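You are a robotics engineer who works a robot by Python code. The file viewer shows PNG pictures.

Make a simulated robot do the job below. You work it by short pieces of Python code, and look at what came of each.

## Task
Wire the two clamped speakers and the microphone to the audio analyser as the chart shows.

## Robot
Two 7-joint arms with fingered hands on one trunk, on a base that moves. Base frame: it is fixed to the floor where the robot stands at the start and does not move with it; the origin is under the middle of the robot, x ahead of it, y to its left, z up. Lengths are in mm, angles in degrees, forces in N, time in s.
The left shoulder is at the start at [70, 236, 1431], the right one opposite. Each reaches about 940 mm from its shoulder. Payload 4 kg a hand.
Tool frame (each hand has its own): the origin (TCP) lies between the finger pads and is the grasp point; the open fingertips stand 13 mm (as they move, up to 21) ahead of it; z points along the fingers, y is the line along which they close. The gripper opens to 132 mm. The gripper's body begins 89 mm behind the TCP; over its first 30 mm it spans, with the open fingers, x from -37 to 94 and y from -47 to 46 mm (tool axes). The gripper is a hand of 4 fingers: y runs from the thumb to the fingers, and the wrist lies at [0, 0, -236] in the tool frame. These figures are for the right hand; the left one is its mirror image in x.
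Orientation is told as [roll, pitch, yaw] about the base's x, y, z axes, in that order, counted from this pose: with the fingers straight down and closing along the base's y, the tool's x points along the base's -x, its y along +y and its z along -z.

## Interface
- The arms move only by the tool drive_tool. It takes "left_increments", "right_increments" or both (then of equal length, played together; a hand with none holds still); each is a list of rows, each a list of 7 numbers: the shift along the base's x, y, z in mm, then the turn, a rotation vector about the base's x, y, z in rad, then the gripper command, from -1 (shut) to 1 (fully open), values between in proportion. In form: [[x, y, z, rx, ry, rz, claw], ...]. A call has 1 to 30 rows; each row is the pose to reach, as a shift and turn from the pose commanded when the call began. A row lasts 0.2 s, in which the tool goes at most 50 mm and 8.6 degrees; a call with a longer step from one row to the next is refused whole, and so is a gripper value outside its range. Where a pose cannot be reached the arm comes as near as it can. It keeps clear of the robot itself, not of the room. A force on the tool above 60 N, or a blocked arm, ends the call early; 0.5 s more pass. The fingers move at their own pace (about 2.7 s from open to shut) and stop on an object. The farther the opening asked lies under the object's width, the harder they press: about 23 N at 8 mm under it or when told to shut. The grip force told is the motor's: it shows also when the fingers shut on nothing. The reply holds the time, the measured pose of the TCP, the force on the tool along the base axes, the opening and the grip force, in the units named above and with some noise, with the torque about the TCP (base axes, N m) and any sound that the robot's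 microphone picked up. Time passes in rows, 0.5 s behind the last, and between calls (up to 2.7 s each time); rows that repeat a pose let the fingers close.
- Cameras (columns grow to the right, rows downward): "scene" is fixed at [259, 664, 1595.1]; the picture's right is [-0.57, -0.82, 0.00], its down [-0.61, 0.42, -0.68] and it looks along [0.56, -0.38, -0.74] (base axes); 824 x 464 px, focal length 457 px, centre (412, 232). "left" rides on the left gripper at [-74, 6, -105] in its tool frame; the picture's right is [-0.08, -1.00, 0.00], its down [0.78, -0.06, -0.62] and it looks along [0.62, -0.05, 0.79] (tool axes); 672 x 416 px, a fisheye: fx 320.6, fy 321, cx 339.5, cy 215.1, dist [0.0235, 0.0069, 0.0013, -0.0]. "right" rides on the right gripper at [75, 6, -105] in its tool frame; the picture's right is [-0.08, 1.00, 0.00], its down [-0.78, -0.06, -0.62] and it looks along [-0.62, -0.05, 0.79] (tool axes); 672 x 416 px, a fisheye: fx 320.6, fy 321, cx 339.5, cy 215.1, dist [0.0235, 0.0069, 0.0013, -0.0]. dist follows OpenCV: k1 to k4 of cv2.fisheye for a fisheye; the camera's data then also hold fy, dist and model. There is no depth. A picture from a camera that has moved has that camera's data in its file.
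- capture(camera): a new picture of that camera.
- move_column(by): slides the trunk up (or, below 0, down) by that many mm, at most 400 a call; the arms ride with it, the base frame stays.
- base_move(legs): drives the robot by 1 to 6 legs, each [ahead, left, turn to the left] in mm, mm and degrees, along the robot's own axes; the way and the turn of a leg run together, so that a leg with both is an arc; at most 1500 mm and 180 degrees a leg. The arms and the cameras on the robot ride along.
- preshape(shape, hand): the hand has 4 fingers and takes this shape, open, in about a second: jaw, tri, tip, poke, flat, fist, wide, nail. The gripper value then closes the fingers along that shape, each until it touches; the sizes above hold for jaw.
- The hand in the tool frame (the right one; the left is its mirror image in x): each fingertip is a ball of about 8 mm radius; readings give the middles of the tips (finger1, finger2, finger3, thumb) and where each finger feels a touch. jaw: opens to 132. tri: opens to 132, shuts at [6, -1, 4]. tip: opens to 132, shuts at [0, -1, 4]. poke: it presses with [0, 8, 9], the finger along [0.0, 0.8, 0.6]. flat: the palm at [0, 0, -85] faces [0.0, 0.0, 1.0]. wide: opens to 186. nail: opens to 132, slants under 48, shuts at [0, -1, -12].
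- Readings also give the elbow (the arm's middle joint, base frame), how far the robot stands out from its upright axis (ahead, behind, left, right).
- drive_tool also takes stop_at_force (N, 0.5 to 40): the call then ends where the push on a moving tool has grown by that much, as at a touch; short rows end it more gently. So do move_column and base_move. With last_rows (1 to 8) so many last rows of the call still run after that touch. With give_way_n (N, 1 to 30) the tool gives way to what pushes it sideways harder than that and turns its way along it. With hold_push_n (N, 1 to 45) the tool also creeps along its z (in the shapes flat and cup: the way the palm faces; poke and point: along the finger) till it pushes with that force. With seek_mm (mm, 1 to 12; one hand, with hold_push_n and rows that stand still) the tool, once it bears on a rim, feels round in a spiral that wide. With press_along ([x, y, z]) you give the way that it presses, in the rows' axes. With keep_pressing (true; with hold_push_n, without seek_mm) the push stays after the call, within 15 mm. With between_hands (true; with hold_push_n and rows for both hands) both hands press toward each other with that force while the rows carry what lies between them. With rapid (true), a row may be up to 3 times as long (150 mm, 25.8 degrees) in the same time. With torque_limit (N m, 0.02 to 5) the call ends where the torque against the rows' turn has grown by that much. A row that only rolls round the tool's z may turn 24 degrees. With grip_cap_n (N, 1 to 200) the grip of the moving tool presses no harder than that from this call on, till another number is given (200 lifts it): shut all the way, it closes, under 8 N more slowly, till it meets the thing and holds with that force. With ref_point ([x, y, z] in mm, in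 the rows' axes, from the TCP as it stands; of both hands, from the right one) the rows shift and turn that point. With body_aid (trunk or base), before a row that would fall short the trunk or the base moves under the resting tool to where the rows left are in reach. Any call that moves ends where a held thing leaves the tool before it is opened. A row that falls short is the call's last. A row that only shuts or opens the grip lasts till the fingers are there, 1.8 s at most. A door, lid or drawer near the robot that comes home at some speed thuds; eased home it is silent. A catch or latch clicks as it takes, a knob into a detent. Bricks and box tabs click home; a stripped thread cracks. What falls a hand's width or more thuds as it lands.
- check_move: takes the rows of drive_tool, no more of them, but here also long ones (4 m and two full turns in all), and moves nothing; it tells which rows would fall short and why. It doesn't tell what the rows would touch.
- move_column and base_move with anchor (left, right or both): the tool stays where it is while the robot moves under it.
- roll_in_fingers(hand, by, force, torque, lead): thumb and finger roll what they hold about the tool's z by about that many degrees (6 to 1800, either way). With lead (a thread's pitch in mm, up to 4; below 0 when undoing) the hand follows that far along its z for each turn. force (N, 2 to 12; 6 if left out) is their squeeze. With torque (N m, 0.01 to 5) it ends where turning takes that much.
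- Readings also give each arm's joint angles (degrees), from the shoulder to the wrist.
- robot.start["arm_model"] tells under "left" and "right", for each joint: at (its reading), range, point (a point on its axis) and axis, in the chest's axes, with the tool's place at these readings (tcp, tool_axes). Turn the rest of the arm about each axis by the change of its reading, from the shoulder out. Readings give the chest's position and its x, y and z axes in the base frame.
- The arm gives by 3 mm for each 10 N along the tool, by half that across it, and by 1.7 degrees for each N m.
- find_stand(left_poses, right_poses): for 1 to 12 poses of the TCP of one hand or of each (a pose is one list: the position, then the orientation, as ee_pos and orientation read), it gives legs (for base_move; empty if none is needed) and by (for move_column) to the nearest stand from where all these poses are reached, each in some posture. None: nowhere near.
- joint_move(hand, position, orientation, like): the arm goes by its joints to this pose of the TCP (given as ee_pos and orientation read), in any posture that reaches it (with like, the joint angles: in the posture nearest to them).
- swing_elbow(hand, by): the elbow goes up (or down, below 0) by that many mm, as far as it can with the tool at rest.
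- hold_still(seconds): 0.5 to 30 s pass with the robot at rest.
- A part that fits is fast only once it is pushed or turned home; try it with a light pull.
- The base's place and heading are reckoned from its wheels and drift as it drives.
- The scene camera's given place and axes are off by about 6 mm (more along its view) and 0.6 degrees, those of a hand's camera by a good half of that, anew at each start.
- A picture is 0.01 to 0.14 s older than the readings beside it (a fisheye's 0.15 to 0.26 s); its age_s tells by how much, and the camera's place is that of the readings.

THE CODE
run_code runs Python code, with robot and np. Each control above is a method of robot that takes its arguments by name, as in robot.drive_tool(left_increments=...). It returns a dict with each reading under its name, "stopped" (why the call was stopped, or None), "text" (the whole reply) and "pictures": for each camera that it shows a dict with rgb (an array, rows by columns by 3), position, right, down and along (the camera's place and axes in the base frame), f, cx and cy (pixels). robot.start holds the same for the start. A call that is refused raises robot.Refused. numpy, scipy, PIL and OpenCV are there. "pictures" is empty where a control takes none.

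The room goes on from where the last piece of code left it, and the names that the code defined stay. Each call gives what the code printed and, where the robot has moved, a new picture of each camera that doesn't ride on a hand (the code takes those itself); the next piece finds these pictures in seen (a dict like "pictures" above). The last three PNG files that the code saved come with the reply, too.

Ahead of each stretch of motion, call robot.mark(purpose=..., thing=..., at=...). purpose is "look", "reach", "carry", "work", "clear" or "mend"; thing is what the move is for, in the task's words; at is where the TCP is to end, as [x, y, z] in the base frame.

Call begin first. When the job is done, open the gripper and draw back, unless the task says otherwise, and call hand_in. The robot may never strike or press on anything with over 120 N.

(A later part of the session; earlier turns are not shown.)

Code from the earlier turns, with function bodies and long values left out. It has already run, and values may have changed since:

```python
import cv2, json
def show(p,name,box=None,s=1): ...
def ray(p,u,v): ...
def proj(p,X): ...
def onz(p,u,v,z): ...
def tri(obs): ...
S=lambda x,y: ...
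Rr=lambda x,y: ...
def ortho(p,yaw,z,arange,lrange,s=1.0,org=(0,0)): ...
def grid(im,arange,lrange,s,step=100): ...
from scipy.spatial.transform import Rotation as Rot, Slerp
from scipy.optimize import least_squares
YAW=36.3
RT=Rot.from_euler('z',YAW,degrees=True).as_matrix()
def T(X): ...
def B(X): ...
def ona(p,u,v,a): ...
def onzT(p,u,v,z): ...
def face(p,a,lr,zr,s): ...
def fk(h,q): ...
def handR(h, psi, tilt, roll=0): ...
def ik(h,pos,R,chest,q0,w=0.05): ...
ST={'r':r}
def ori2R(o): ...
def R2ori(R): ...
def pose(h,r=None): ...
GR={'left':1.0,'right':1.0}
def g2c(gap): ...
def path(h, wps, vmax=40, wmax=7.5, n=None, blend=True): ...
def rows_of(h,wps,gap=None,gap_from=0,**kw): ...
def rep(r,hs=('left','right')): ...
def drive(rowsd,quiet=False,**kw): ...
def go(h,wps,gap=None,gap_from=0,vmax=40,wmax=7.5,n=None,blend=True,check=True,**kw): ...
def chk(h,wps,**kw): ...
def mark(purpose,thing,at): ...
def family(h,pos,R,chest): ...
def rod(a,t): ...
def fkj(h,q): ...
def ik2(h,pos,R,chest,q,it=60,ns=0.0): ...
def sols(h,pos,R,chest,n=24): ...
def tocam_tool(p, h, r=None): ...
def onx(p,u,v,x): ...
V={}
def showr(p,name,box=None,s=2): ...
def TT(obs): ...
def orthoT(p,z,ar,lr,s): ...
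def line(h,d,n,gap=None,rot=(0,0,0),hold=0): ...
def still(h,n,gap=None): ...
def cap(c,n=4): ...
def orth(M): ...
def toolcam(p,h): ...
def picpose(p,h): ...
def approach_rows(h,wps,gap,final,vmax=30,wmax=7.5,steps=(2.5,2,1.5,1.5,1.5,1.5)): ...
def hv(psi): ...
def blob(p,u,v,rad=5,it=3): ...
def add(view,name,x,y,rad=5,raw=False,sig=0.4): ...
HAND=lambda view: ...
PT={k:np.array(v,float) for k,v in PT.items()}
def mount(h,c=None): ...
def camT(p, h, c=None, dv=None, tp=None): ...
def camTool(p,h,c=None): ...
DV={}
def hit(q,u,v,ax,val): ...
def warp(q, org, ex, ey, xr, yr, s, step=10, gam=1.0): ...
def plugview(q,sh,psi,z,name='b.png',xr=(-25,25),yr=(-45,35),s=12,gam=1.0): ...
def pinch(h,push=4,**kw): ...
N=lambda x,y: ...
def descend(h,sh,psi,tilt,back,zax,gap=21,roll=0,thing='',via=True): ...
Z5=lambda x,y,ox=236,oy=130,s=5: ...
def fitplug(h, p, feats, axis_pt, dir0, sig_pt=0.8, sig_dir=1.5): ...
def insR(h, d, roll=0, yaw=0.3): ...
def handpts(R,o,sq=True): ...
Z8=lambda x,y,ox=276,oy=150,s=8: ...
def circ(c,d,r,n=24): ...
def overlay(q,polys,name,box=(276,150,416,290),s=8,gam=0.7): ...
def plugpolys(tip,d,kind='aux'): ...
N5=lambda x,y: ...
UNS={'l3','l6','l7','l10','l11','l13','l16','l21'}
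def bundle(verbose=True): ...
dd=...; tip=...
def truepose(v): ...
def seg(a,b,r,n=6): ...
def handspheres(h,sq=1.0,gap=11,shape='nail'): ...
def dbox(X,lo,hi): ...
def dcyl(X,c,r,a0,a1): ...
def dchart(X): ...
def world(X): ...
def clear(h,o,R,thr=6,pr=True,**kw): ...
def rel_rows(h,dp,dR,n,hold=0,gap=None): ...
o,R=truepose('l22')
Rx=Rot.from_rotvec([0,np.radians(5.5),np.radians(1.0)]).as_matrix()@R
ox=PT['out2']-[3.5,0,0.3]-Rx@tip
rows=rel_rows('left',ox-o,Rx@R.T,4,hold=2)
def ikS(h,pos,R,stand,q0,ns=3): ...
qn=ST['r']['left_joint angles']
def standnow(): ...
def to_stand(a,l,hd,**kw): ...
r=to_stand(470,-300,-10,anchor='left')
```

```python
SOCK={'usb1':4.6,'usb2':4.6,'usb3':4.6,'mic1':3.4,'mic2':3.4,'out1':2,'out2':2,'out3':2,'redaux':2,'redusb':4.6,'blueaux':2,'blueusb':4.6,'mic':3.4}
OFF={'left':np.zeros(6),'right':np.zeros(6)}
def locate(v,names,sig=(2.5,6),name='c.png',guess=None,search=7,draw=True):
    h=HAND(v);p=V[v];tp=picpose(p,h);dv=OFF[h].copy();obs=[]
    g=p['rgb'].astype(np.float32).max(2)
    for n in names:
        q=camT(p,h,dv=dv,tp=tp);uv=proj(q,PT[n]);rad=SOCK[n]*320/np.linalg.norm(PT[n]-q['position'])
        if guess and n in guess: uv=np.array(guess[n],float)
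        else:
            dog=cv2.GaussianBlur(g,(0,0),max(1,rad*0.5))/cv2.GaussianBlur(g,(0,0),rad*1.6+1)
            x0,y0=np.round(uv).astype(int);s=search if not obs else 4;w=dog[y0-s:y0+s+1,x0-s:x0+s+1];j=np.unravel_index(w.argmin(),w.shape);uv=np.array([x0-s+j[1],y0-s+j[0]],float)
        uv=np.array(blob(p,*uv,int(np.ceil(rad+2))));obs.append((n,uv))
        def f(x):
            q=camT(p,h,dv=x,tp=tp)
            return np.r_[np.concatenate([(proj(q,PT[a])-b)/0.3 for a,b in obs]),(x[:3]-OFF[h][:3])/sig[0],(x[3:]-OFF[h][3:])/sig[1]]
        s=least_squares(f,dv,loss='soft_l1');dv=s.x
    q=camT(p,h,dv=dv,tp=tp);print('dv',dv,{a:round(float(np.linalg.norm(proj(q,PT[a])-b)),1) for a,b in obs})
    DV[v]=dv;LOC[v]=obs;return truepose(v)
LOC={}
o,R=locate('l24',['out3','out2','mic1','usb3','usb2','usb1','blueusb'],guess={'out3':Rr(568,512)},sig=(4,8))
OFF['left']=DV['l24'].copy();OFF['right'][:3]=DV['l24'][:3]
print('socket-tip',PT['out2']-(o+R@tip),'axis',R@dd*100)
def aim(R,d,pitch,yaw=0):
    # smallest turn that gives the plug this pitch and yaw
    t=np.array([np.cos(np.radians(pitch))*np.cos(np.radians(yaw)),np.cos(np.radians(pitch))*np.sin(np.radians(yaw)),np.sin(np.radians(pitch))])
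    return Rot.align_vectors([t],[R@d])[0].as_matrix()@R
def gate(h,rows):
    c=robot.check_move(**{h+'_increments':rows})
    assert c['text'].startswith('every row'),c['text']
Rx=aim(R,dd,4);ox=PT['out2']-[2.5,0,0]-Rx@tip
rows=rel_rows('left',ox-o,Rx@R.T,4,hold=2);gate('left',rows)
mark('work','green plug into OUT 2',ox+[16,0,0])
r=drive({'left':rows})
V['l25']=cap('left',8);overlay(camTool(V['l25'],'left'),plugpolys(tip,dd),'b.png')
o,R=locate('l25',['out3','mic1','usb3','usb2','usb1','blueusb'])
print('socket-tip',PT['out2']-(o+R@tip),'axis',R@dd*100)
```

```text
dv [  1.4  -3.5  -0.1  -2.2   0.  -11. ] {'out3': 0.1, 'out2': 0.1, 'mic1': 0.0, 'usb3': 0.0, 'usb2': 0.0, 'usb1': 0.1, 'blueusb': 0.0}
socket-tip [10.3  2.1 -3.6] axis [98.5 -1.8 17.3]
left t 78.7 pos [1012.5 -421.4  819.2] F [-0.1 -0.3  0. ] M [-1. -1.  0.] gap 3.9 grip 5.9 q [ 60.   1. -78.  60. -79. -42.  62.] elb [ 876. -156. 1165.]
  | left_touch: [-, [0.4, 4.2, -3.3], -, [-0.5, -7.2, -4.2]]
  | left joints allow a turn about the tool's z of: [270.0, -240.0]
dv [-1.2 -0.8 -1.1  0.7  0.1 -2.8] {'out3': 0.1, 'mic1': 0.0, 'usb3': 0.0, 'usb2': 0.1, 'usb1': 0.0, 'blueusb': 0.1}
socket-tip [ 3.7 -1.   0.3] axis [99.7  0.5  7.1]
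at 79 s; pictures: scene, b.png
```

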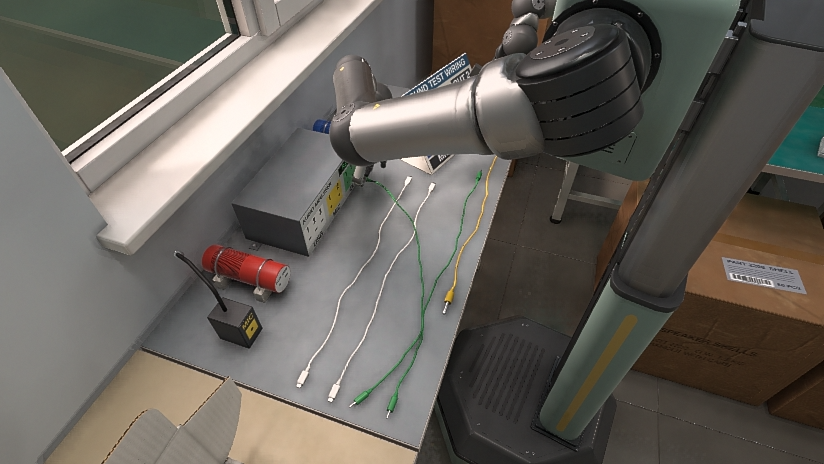

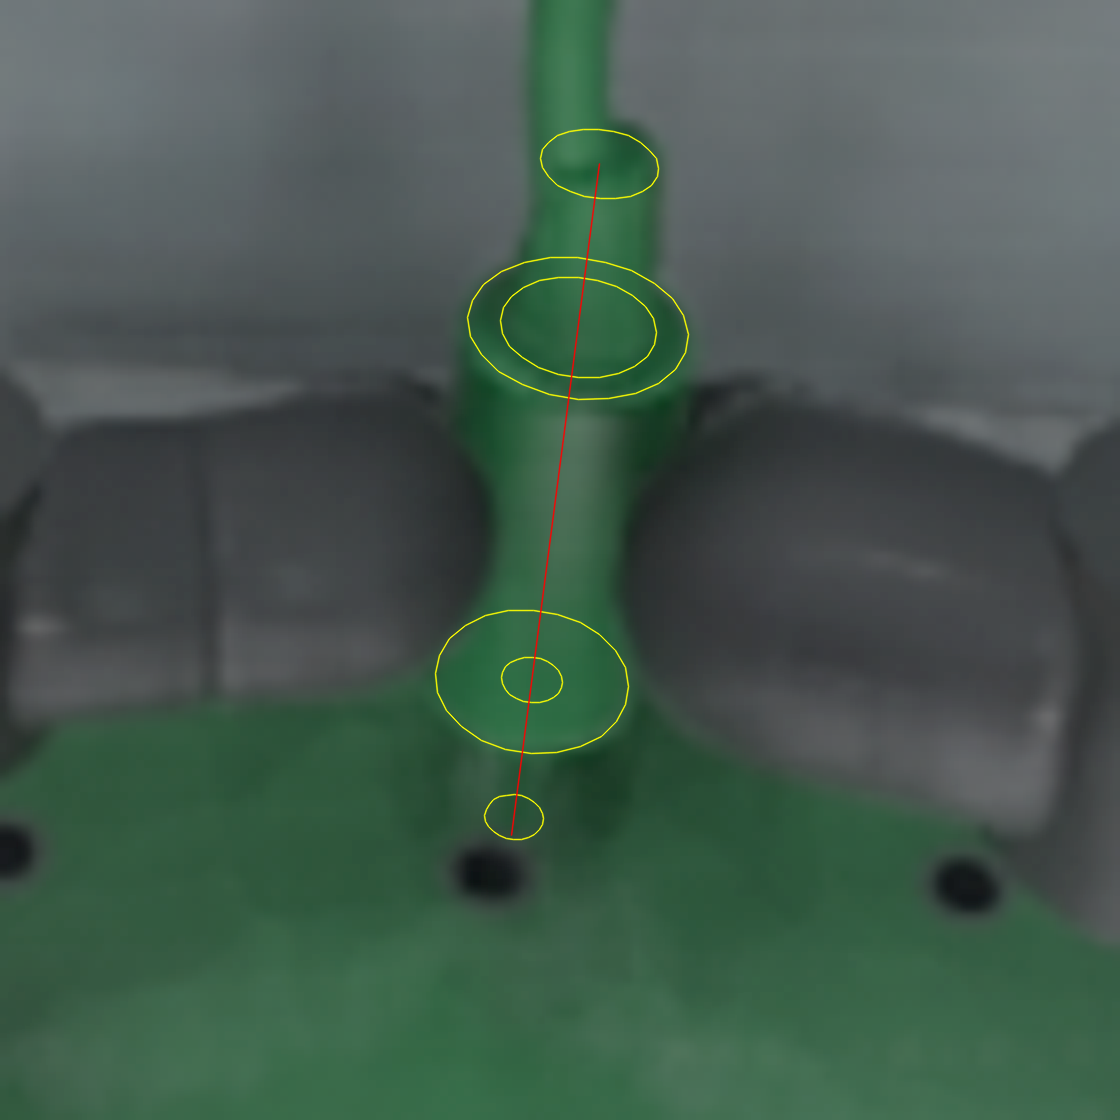

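```python
def rows_pts(h,pts,rots=None,gap=None):
    g=GR[h] if gap is None else g2c(gap)
    return [[*map(float,B(p)),*map(float,B(rots[i] if rots is not None else (0,0,0))),g] for i,p in enumerate(pts)]
e=PT['out2']-(o+R@tip)
pts=[(0.7,e[1],e[2]),(1.8,e[1],e[2])]+[(e[0]+s,e[1],e[2]+0.07*max(0,s)) for s in (-0.7,0.5,1.7,3,4.5,6,7.5)]
p0=pose('left')[0]
r=drive({'left':rows_pts('left',pts)},stop_at_force=4.5)
print('moved',pose('left')[0]-p0)
V['l26']=cap('left',8);overlay(camTool(V['l26'],'left'),plugpolys(tip,dd),'b.png',gam=0.55)
o,R=locate('l26',['out3','mic1','usb3','usb2','usb1'])
print('socket-tip',PT['out2']-(o+R@tip),'axis',R@dd*100)
```

```text
STOPPED stopped in row 9 (left hand): the force on the tool changed by as much as was asked; the commanded pose now lies on the row's line, as far along as the tool got
left t 81.0 pos [1019.3 -420.4  819. ] F [-1.   2.2  0. ] M [0. 2. 7.] gap 3.8 grip 14.4 q [ 60.   0. -78.  58. -78. -41.  61.] elb [ 874. -162. 1170.]
  | left_touch: [-, [-3.1, 3.9, -3.2], -, [1.1, -8.4, -3.7]]
  | left joints allow a turn about the tool's z of: [270.0, -240.0]
  | stopped in row 9 (left hand): the force on the tool changed by as much as was asked; the commanded pose now lies on the row's line, as far along as the tool got
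moved [ 6.8  1.  -0.2]
dv [-0.7 -1.2  0.5  2.6 -0.1 -4.2] {'out3': 0.0, 'mic1': 0.1, 'usb3': 0.0, 'usb2': 0.0, 'usb1': 0.1}
socket-tip [-4.4  0.4  0.1] axis [99.8  0.7  7. ]
at 81 s; pictures: scene, b.png
```

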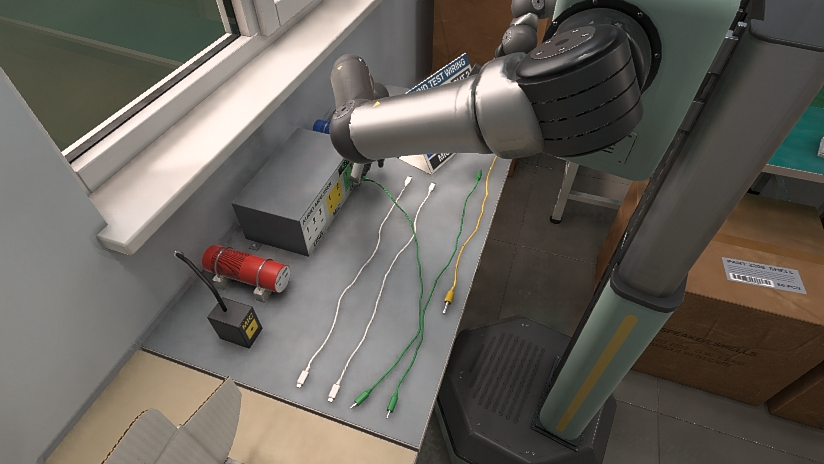

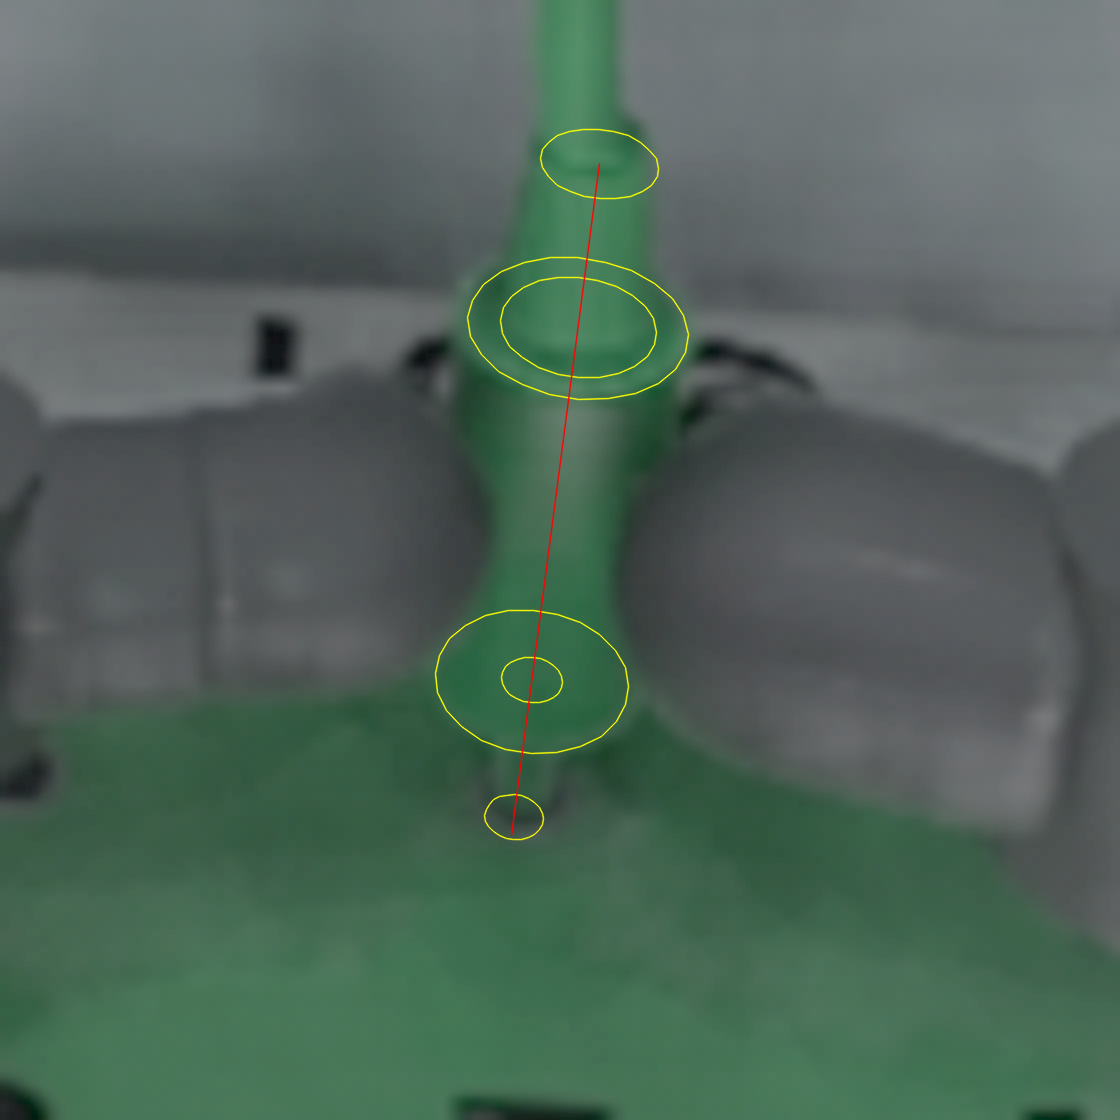

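```python
ss=np.array([1.5,3,4.5,6,7.5,9,10.2,11.4,12.6,13.8])
pts=[(s,0.6*min(1,s/3),1.4*min(1,s/7)) for s in ss]
rots=[(0,-np.radians(2.5)*min(1,s/10),0) for s in ss]
p0=pose('left')[0]
r=drive({'left':rows_pts('left',pts,rots)},stop_at_force=13,grip_cap_n=23)
print('moved',pose('left')[0]-p0)
V['l27']=cap('left',8);overlay(camTool(V['l27'],'left'),plugpolys(tip,dd),'b.png',gam=0.55)
o,R=locate('l27',['mic1','usb3','usb2','usb1'])
print('socket-tip',PT['out2']-(o+R@tip),'axis',R@dd*100)
V['r8']=cap('right');show(V['r8'],'c.png',None,2)
```

```text
left t 83.3 pos [1028.2 -421.   819.6] F [-12.4   4.2   1.7] M [-5. -9.  4.] gap 2.3 grip 23.0 q [ 60.   1. -79.  58. -76. -42.  60.] elb [ 874. -157. 1170.]
  | left_touch: [-, [-1.8, 4.1, -3.4], [30.7, 46.2, -62.3], [0.4, -8.0, -2.6]]
  | left joints allow a turn about the tool's z of: [270.0, -240.0]
moved [ 8.9 -0.6  0.6]
dv [-1.3 -2.8  0.5 -3.2 -0.1 -4.2] {'mic1': 0.0, 'usb3': 0.0, 'usb2': 0.0, 'usb1': 0.1}
socket-tip [-10.8   1.3  -3.1] axis [99.4 -0.  10.6]
at 83 s; pictures: scene, b.png, c.png
```

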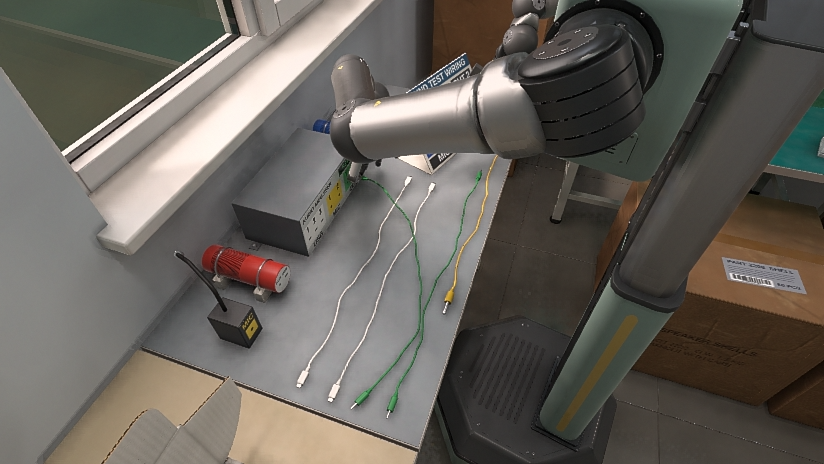

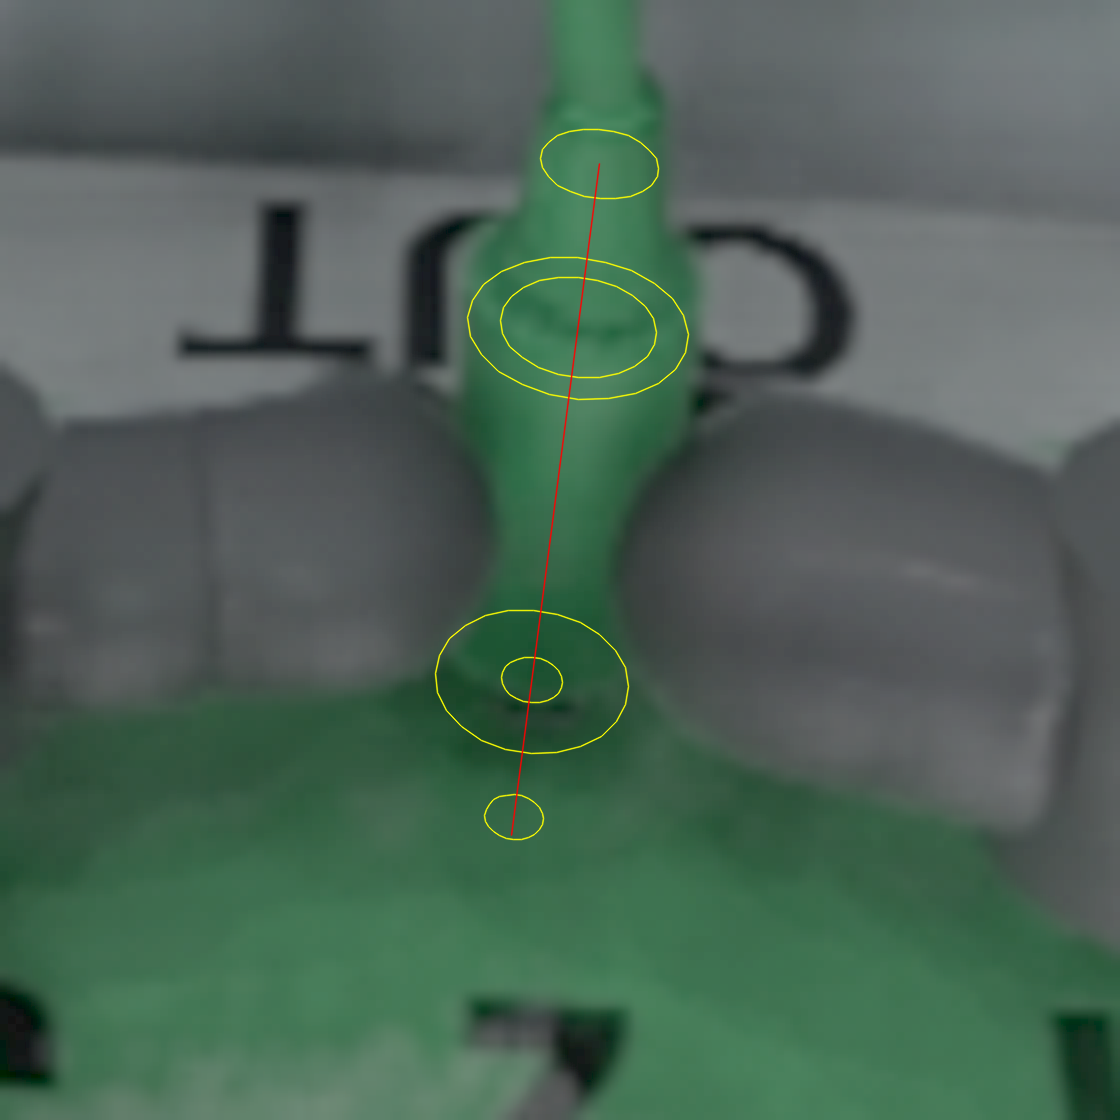

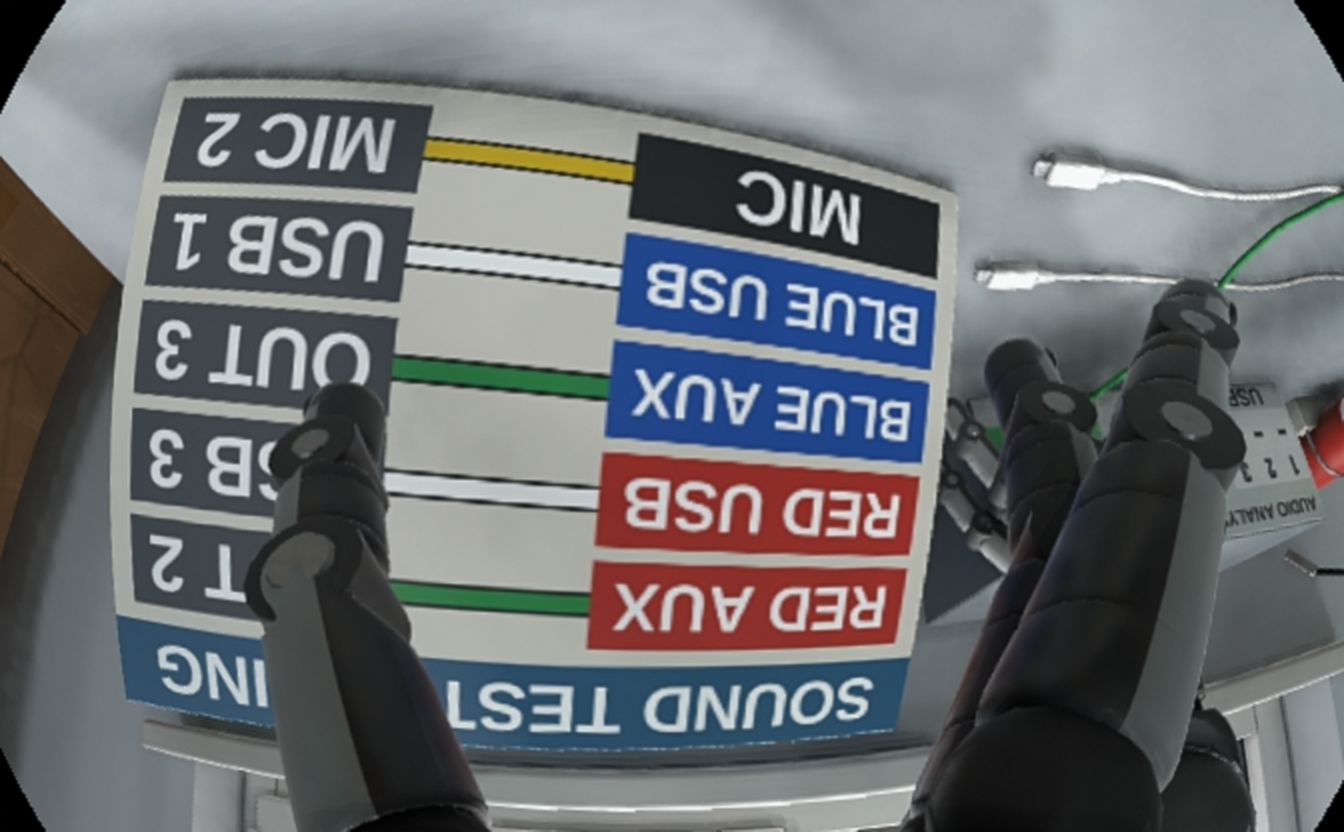

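```python
def depthview(v,sock,gaps,kind='aux',name='b.png',box=(276,150,416,290),s=8,gam=0.55):
    q=camT(V[v],HAND(v),dv=DV[v]);n=np.array([1.,0,0]);polys=[]
    cols=[(255,255,0),(255,0,255),(0,255,255)]
    for g,c in zip(gaps,cols):
        sh_=PT[sock]-g*n
        if kind=='aux': polys+=[(circ(sh_,n,5.5),c),(circ(sh_-26*n,n,5.5),c),(circ(sh_-36*n,n,2.8),c)]
    overlay(q,polys,name,box,s,gam)
depthview('l27','out2',[0,5])
o,R=truepose('l27');print('pinch rel socket',o+R@np.array([0,-2,-3.3])-PT['out2'])
```

```text
pinch rel socket [-20.6  -0.9  -0.3]
at 83 s; pictures: b.png
```

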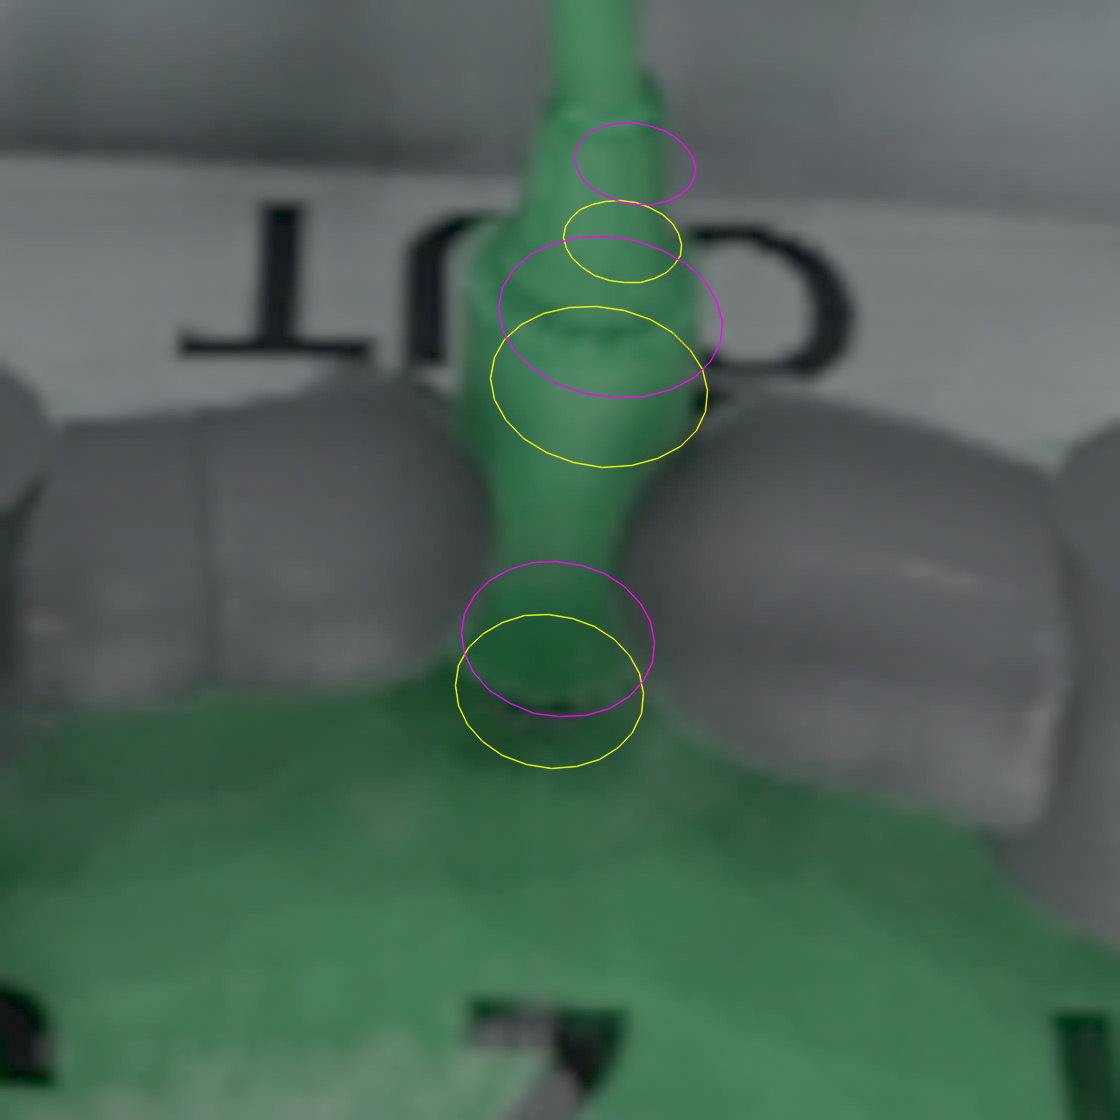

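```python
o,R=truepose('l27');pn=np.array([0,-2,-3.3])
print('tilt',np.degrees(np.arcsin(R[0,2])),'roll',np.degrees(np.arcsin(-R[2,1])))
clear('left',o,R)
for ro,tl in ((0,7),(8,2),(12,2),(14,0),(16,0),(12,4),(18,0)):
    Rx=Rot.from_rotvec([np.radians(ro),0,0]).as_matrix()@Rot.from_rotvec([0,-np.radians(tl),0]).as_matrix()@R
    ox=PT['out2']-[14,0,0]-Rx@pn;print(ro,tl,ikS('left',ox,Rx,standnow(),ST['r']['left_joint angles']));clear('left',ox,Rx)
```

```text
tilt 12.169980988062065 roll 1.6327200539901126
   clear: [(1.5, 'spNprox', 'ana'), (4.6, 'spNdist', 'ana')]
0 7 (array([ 61.,   3., -86.,  65., -72., -45.,  64.]), np.float64(0.0), array([ 874., -152., 1174.]))
   clear: [(0.6, 'spNprox', 'ana'), (3.6, 'spNdist', 'ana')]
8 2 (array([ 64.,  -7., -86.,  47., -78., -40.,  61.]), np.float64(0.0), array([ 864., -211., 1191.]))
   clear: [(1.1, 'spNprox', 'ana')]
12 2 (array([ 63., -12., -83.,  39., -80., -45.,  57.]), np.float64(0.0), array([ 851., -236., 1190.]))
   clear: [(3.6, 'spCdist', 'table'), (3.6, 'spNprox', 'ana')]
14 0 (array([ 62., -15., -77.,  30., -79., -49.,  50.]), np.float64(0.0), array([ 841., -255., 1191.]))
   clear: [(1.7, 'spCdist', 'table'), (3.3, 'spNprox', 'ana')]
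16 0 (array([ 61., -17., -71.,  26., -78., -57.,  44.]), np.float64(0.0), array([ 834., -265., 1189.]))
   clear: [(-0.9, 'spCdist', 'table'), (4.7, 'spNprox', 'ana')]
12 4 (array([ 63., -11., -84.,  42., -80., -46.,  59.]), np.float64(0.0), array([ 853., -231., 1187.]))
   clear: [(3.0, 'spCdist', 'table'), (6.0, 'spNprox', 'ana')]
18 0 (array([ 58., -18., -60.,  24., -74., -69.,  36.]), np.float64(0.0), array([ 828., -266., 1180.]))
   clear: [(-3.4, 'spCdist', 'table'), (5.9, 'spNdist', 'table')]
at 83 s; pictures: none, as the robot has not moved
```

```python
def pivot_rows(h,pivot_off,dps,dRs,hold=0,gap=None):
    # pivot_off: pivot minus TCP (table axes); dps: shifts of pivot; dRs: rotvecs
    pts=[np.array(dp,float)+pivot_off-Rot.from_rotvec(rv).apply(pivot_off) for dp,rv in zip(dps,dRs)]
    rows=rows_pts(h,pts,dRs,gap);return rows+[rows[-1]]*hold
tot=(Rot.from_rotvec([np.radians(13),0,0])*Rot.from_rotvec([0,-np.radians(2.5),0])).as_rotvec()
ks=[0,0.1,0.3,0.55,0.8,0.95,1]
rows=pivot_rows('left',R@pn,[(-2.0,0.9,0.3)]*len(ks),[tot*k for k in ks],hold=3);gate('left',rows)
r=drive({'left':rows})
V['l28']=cap('left',8)
o,R=locate('l28',['usb3','usb2','usb1','mic1']);print('pinch rel socket',o+R@pn-PT['out2'])
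depthview('l28','out2',[0,6]);show(V['l28'],'a.png',None,2)
```

```text
left t 85.4 pos [1028.9 -420.6  820.7] F [-8.   0.3  0.6] M [-2.  3.  7.] gap 2.2 grip 22.9 q [ 63. -13. -84.  39. -81. -46.  60.] elb [ 852. -237. 1189.]
  | left_touch: [-, [-1.8, 4.2, -3.5], -, [1.5, -7.6, -3.2]]
  | left joints allow a turn about the tool's z of: [260.0, -250.0]
dv [-1.5 -2.7  1.3 -0.7 -0.1 -6.1] {'usb3': 0.1, 'usb2': 0.0, 'usb1': 0.1, 'mic1': 0.0}
pinch rel socket [-20.1  -0.9  -0.4]
at 85 s; pictures: scene, b.png, a.png
```

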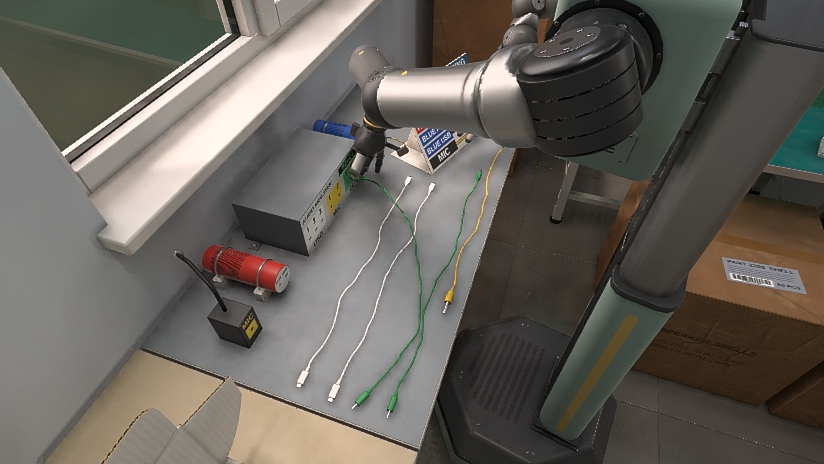

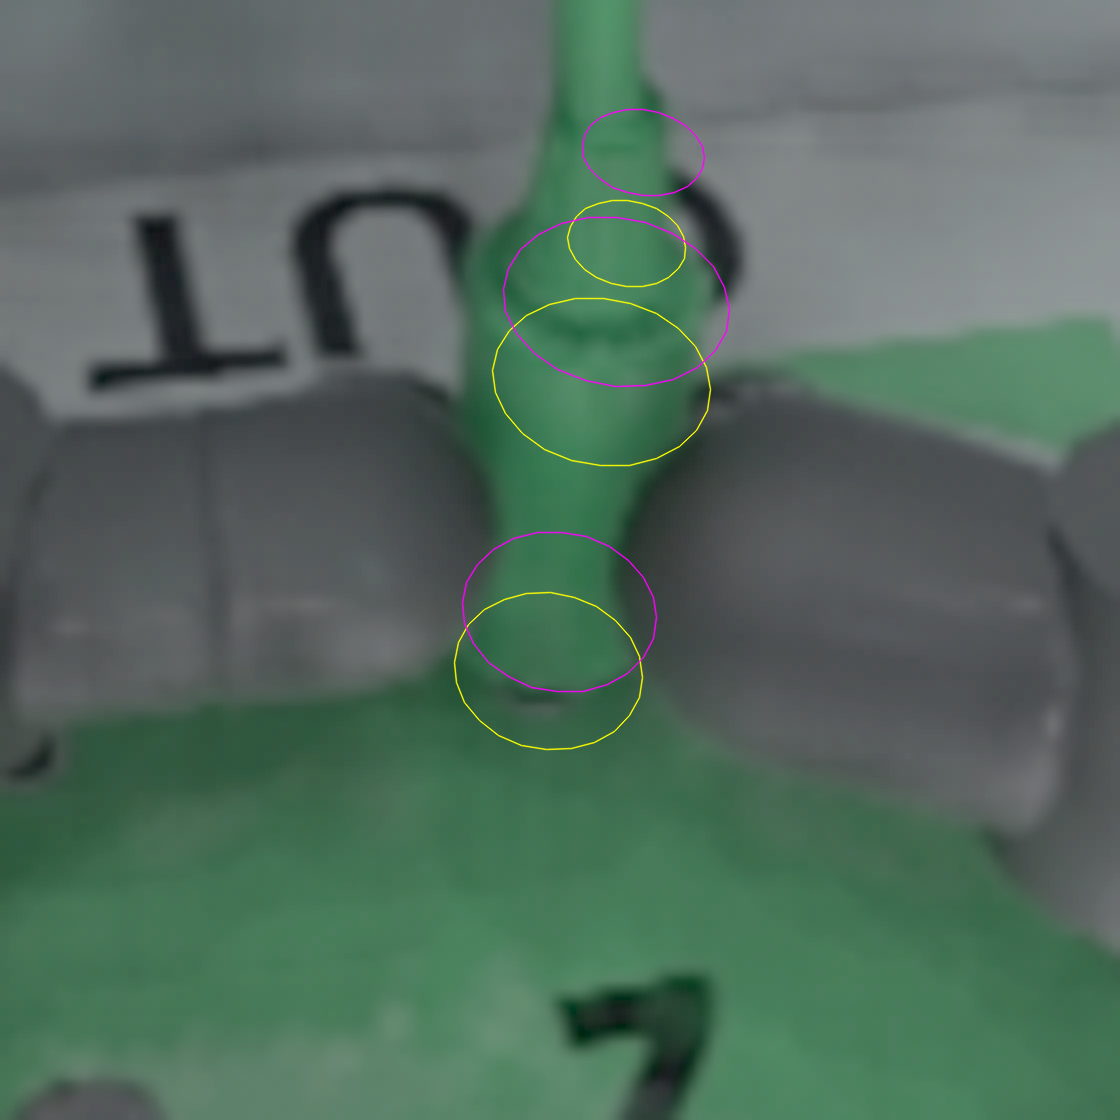

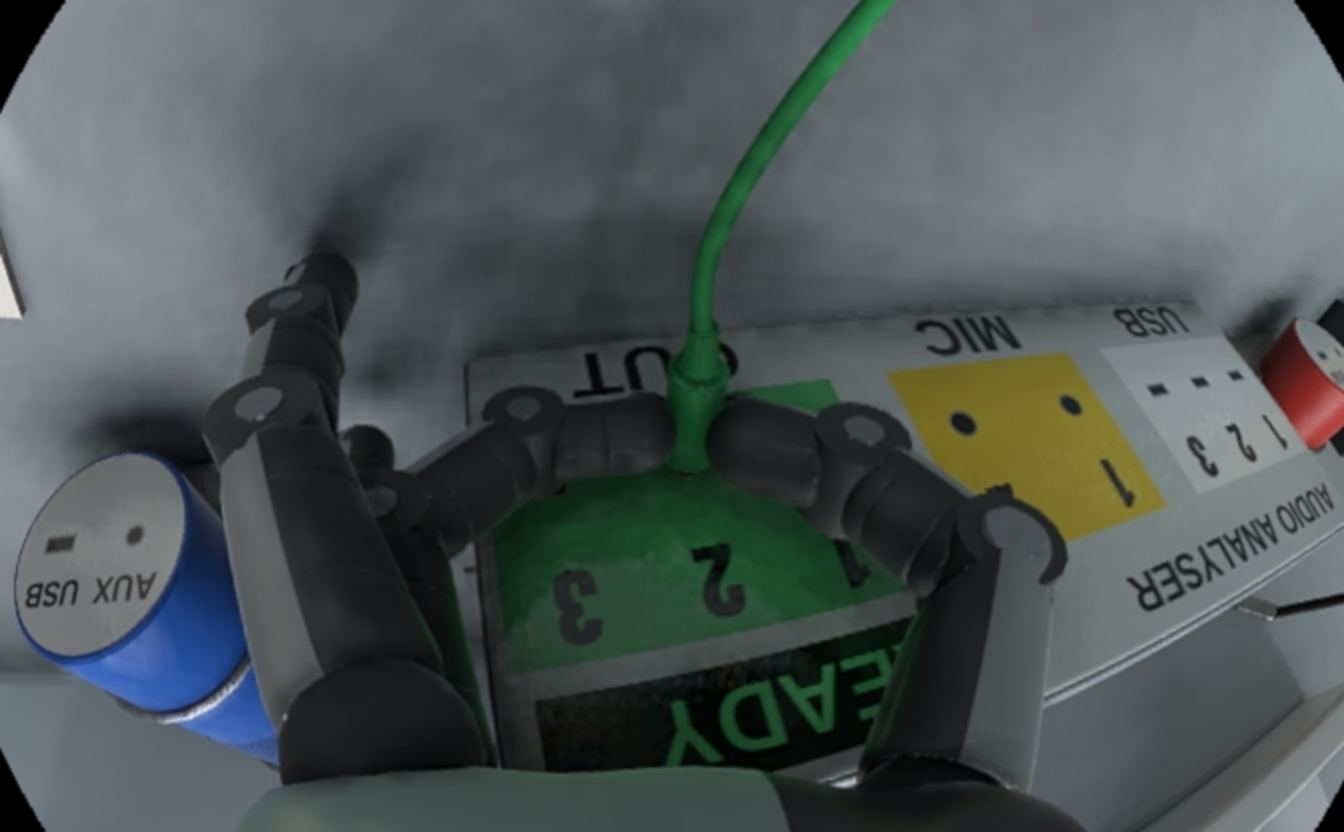

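```python
o,R=locate('l28',['mic2','usb3','usb2','usb1','mic1','blueaux','blueusb'],sig=(4,10));print('pinch rel socket',o+R@pn-PT['out2'])
for n,uv in LOC['l28']: add('l28',n,*uv,0,True)
for v in ('l24','l25'):
    for n,uv in LOC[v]: add(v,n,*uv,0,True)
UNS|={'l24','l25','l28'}
bundle()
o,R=truepose('l28');print(DV['l28'],'pinch rel socket',o+R@pn-PT['out2'], 'tool x',R[:,0]*100)
depthview('l28','out2',[0,6])
```

```text
dv [-0.6 -1.8  0.6  1.1 -0.1 -3.9] {'mic2': 0.1, 'usb3': 0.0, 'usb2': 0.0, 'usb1': 0.1, 'mic1': 0.1, 'blueaux': 0.1, 'blueusb': 0.1}
pinch rel socket [-19.2  -0.   -1. ]
cost 31.899157480742552 {'left': array([-4. ,  1.3, -5.5,  2.6, -3. ,  1.1]), 'right': array([-0.6, -0.5,  1.8, -3.7,  2.5, -0.4])}
anaBL [1045.  -172.4  781.4] [0.9, 0.9, 0.6, 0.6, 0.4]
anaBR [1045.  -466.7  781.6] [0.6, 0.8, 0.5]
anaTLb [1216.4 -173.8  896.6] [0.8, 0.7, 0.3]
blueaux [1043.5 -555.8  823.1] [0.1, 0.2, 0.1, 0.0]
blueusb [1043.5 -581.7  823.1] [0.0, 0.1, 0.0, 0.3, 0.0, 0.0, 0.0, 0.1]
bolt [1182.6 -160.2  780.4] [0.1, 0.6, 0.3]
clampTL [1095.   -28.4  809.1] [0.4, 0.3, 0.2, 0.2]
foot [1002.  -578.9  783.6] [0.7, 0.2, 0.8, 0.5]
mic [1044.5   50.4  817.8] [0.2, 0.5, 0.1, 0.1]
mic1 [1045.  -296.5  824.5] [0.1, 0.0, 0.0, 0.0, 0.0]
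mic2 [1045.  -340.7  824.4] [0.1, 0.1, 0.1, 0.0]
out1 [1044.9 -389.   824.4] [0.0, 0.1, 0.0, 0.1]
out2 [1044.9 -419.2  824.4] [0.0, 0.0, 0.1, 0.0, 0.1, 0.1]
out3 [1044.8 -449.4  824.4] [0.1, 0.1, 0.0, 0.1, 0.0, 0.1, 0.0]
redaux [1044.5  -57.2  822.6] [0.3, 0.2, 0.3, 0.1, 0.0, 0.1, 0.0, 0.1]
redusb [1044.5  -83.1  822.7] [0.4, 0.2, 0.1, 0.3, 0.4, 0.3, 0.0, 0.1]
usb1 [1045.  -187.8  824.5] [0.0, 0.0, 0.0, 0.1, 0.0]
usb2 [1045.  -218.   824.5] [0.1, 0.1, 0.0, 0.1, 0.0]
usb3 [1045.  -248.2  824.5] [0.0, 0.0, 0.0, 0.0, 0.0]
[-0.5 -1.5  0.7  1.4 -0.1 -2.4] pinch rel socket [-19.    0.1  -1.1] tool x [96.7 -4.6 25.1]
at 85 s; pictures: b.png
```

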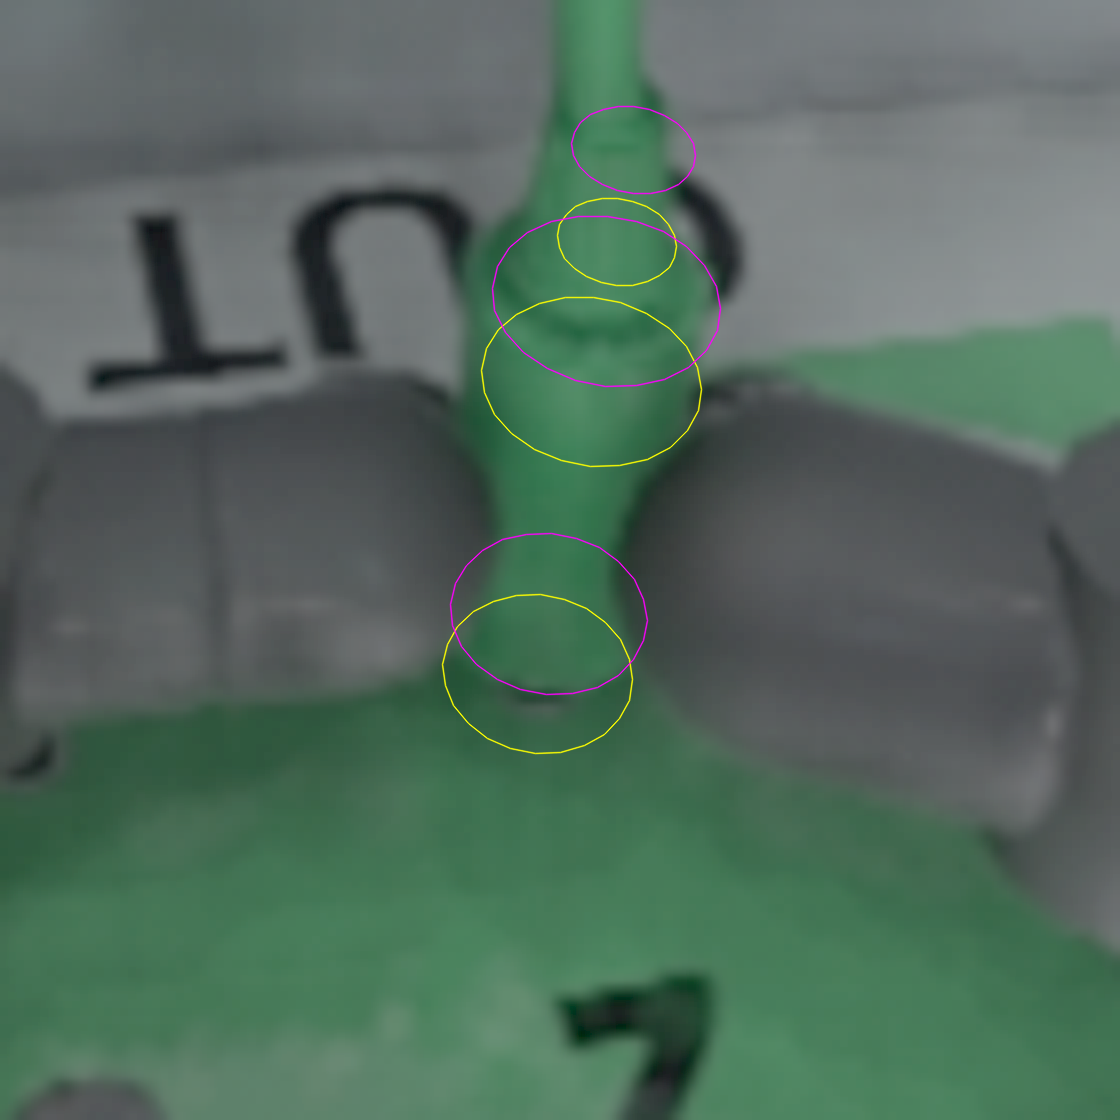

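```python
BP=np.array([0,-2.2,-12.0])   # between the pads' middles
for tl,ro in ((18,4),(22,2),(22,6),(26,2)):
    Rx=handR('left',0,tl,ro)
    for dist in (28,21):
        ox=PT['out2']-[dist,0,0]-Rx@BP;print(tl,ro,dist,ikS('left',ox,Rx,standnow(),ST['r']['left_joint angles'])[:2]);clear('left',ox,Rx)
```

```text
18 4 28 (array([ 62.,   1., -87.,  62., -73., -44.,  65.]), np.float64(0.0))
   clear: []
18 4 21 (array([ 61.,   0., -86.,  61., -73., -44.,  63.]), np.float64(0.0))
   clear: [(4.4, 'spNprox', 'ana')]
22 2 28 (array([ 59.,   4., -86.,  68., -70., -50.,  64.]), np.float64(0.0))
   clear: []
22 2 21 (array([ 59.,   3., -85.,  66., -70., -50.,  62.]), np.float64(0.0))
   clear: [(5.8, 'spNprox', 'ana')]
22 6 28 (array([ 60.,  -0., -87.,  63., -74., -50.,  66.]), np.float64(0.0))
   clear: [(3.2, 'spCdist', 'table')]
22 6 21 (array([ 60.,  -0., -86.,  61., -73., -50.,  63.]), np.float64(0.0))
   clear: [(3.2, 'spCdist', 'table')]
26 2 28 (array([ 57.,   4., -85.,  70., -68., -56.,  63.]), np.float64(0.0))
   clear: []
26 2 21 (array([ 57.,   4., -85.,  69., -67., -55.,  61.]), np.float64(0.0))
   clear: []
at 85 s; pictures: none, as the robot has not moved
```

```python
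def goto_rows(h,o,R,targets,gaps):
    # targets: list of (TCP position, R) in the located frame; o,R: where the commanded pose now lies
    return [[*map(float,B(p-o)),*map(float,RT@Rot.from_matrix(Rx@R.T).as_rotvec()),g2c(g)] for (p,Rx),g in zip(targets,gaps)]
def interp(o0,R0_,o1,R1,ref,ks):
    sl=Slerp([0,1],Rot.from_matrix([R0_,R1]));a=o0+R0_@ref;b=o1+R1@ref
    return [(a+(b-a)*k-sl(k).as_matrix()@ref,sl(k).as_matrix()) for k in ks]
o,R=truepose('l28');oc=o+[2.6,0,0]
Rx=handR('left',0,22,2);ox=PT['out2']-[27.5,0,0.2]-Rx@BP
tg=[(o,R),(o,R),(o,R)]+interp(o,R,ox,Rx,BP,[0.1,0.3,0.55,0.8,0.95,1,1,1])
rows=goto_rows('left',oc,R,tg,[0]+[17]*(len(tg)-1));gate('left',rows)
mark('work','green plug into OUT 2',ox)
r=drive({'left':rows})
V['l29']=cap('left',8)
o,R=locate('l29',['mic1','usb3','usb2','usb1','blueusb'],sig=(3,8));print('pads rel socket',o+R@BP-PT['out2'])
depthview('l29','out2',[0,6],box=(266,160,416,300))
```

```text
left t 88.7 pos [1024.8 -419.5  813.6] F [-0.7 -0.7 -0.1] M [-0.  1. -1.] gap 18.5 grip 0.0 q [ 59.   3. -85.  68. -72. -52.  65.] elb [ 871. -143. 1159.]
  | left joints allow a turn about the tool's z of: [280.0, -250.0]
dv [-0.5 -1.7 -0.4  0.2 -0.1 -3.5] {'mic1': 0.0, 'usb3': 0.0, 'usb2': 0.0, 'usb1': 0.0, 'blueusb': 0.0}
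pads rel socket [-26.9   0.7   0.1]
at 89 s; pictures: scene, b.png
```

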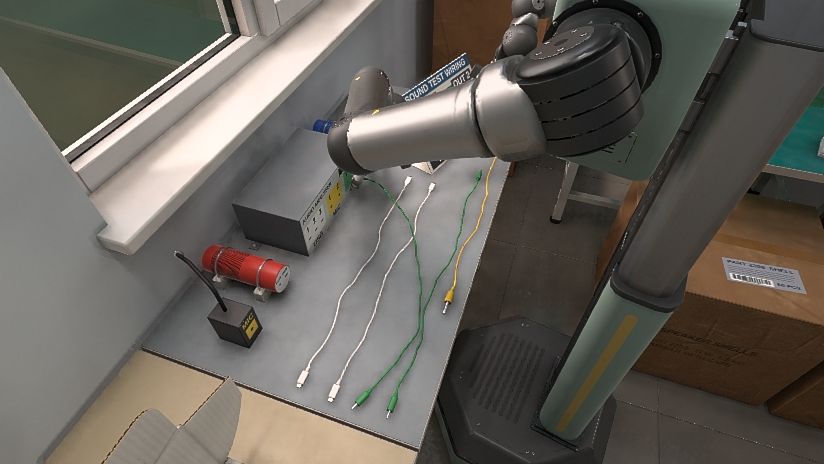

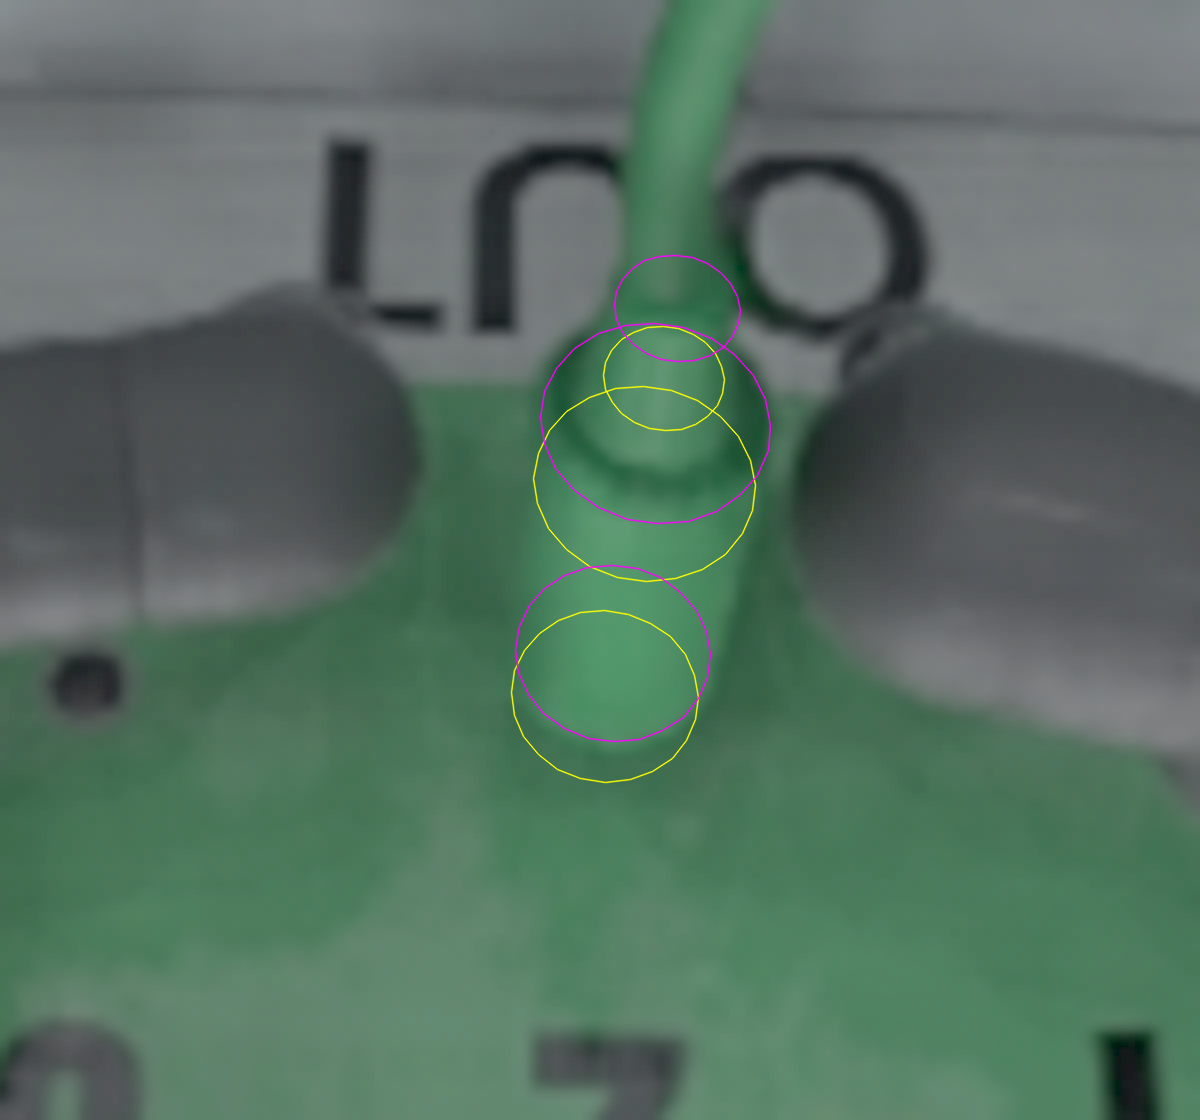

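```python
r=drive({'left':line('left',(0,0.3,0),1,gap=0,hold=6)})
print(r['left_fingertips'])
V['l30']=cap('left',8)
o,R=locate('l30',['mic1','usb3','usb2','usb1','blueusb'],sig=(3,8));print('pads rel socket',o+R@BP-PT['out2'])
depthview('l30','out2',[0,6],box=(266,160,416,300))
```

```text
left t 90.9 pos [1025.3 -419.4  814. ] F [0.3 0.  1.1] M [ 3. -3. -1.] gap 6.8 grip 23.2 q [ 59.   4. -85.  69. -71. -52.  65.] elb [ 872. -140. 1157.]
  | left_touch: [-, [0.2, 4.8, -11.8], -, [0.2, -7.3, -13.0]]
  | left joints allow a turn about the tool's z of: [280.0, -250.0]
[[-22.6, 78.7, 3.0], [0.3, 10.0, -12.2], [23.0, 84.0, 1.7], [0.0, -13.0, -13.8]]
dv [-0.9 -1.6 -1.2 -0.5  0.  -2.5] {'mic1': 0.1, 'usb3': 0.1, 'usb2': 0.0, 'usb1': 0.0, 'blueusb': 0.0}
pads rel socket [-26.    1.2  -0. ]
at 91 s; pictures: scene, b.png
```

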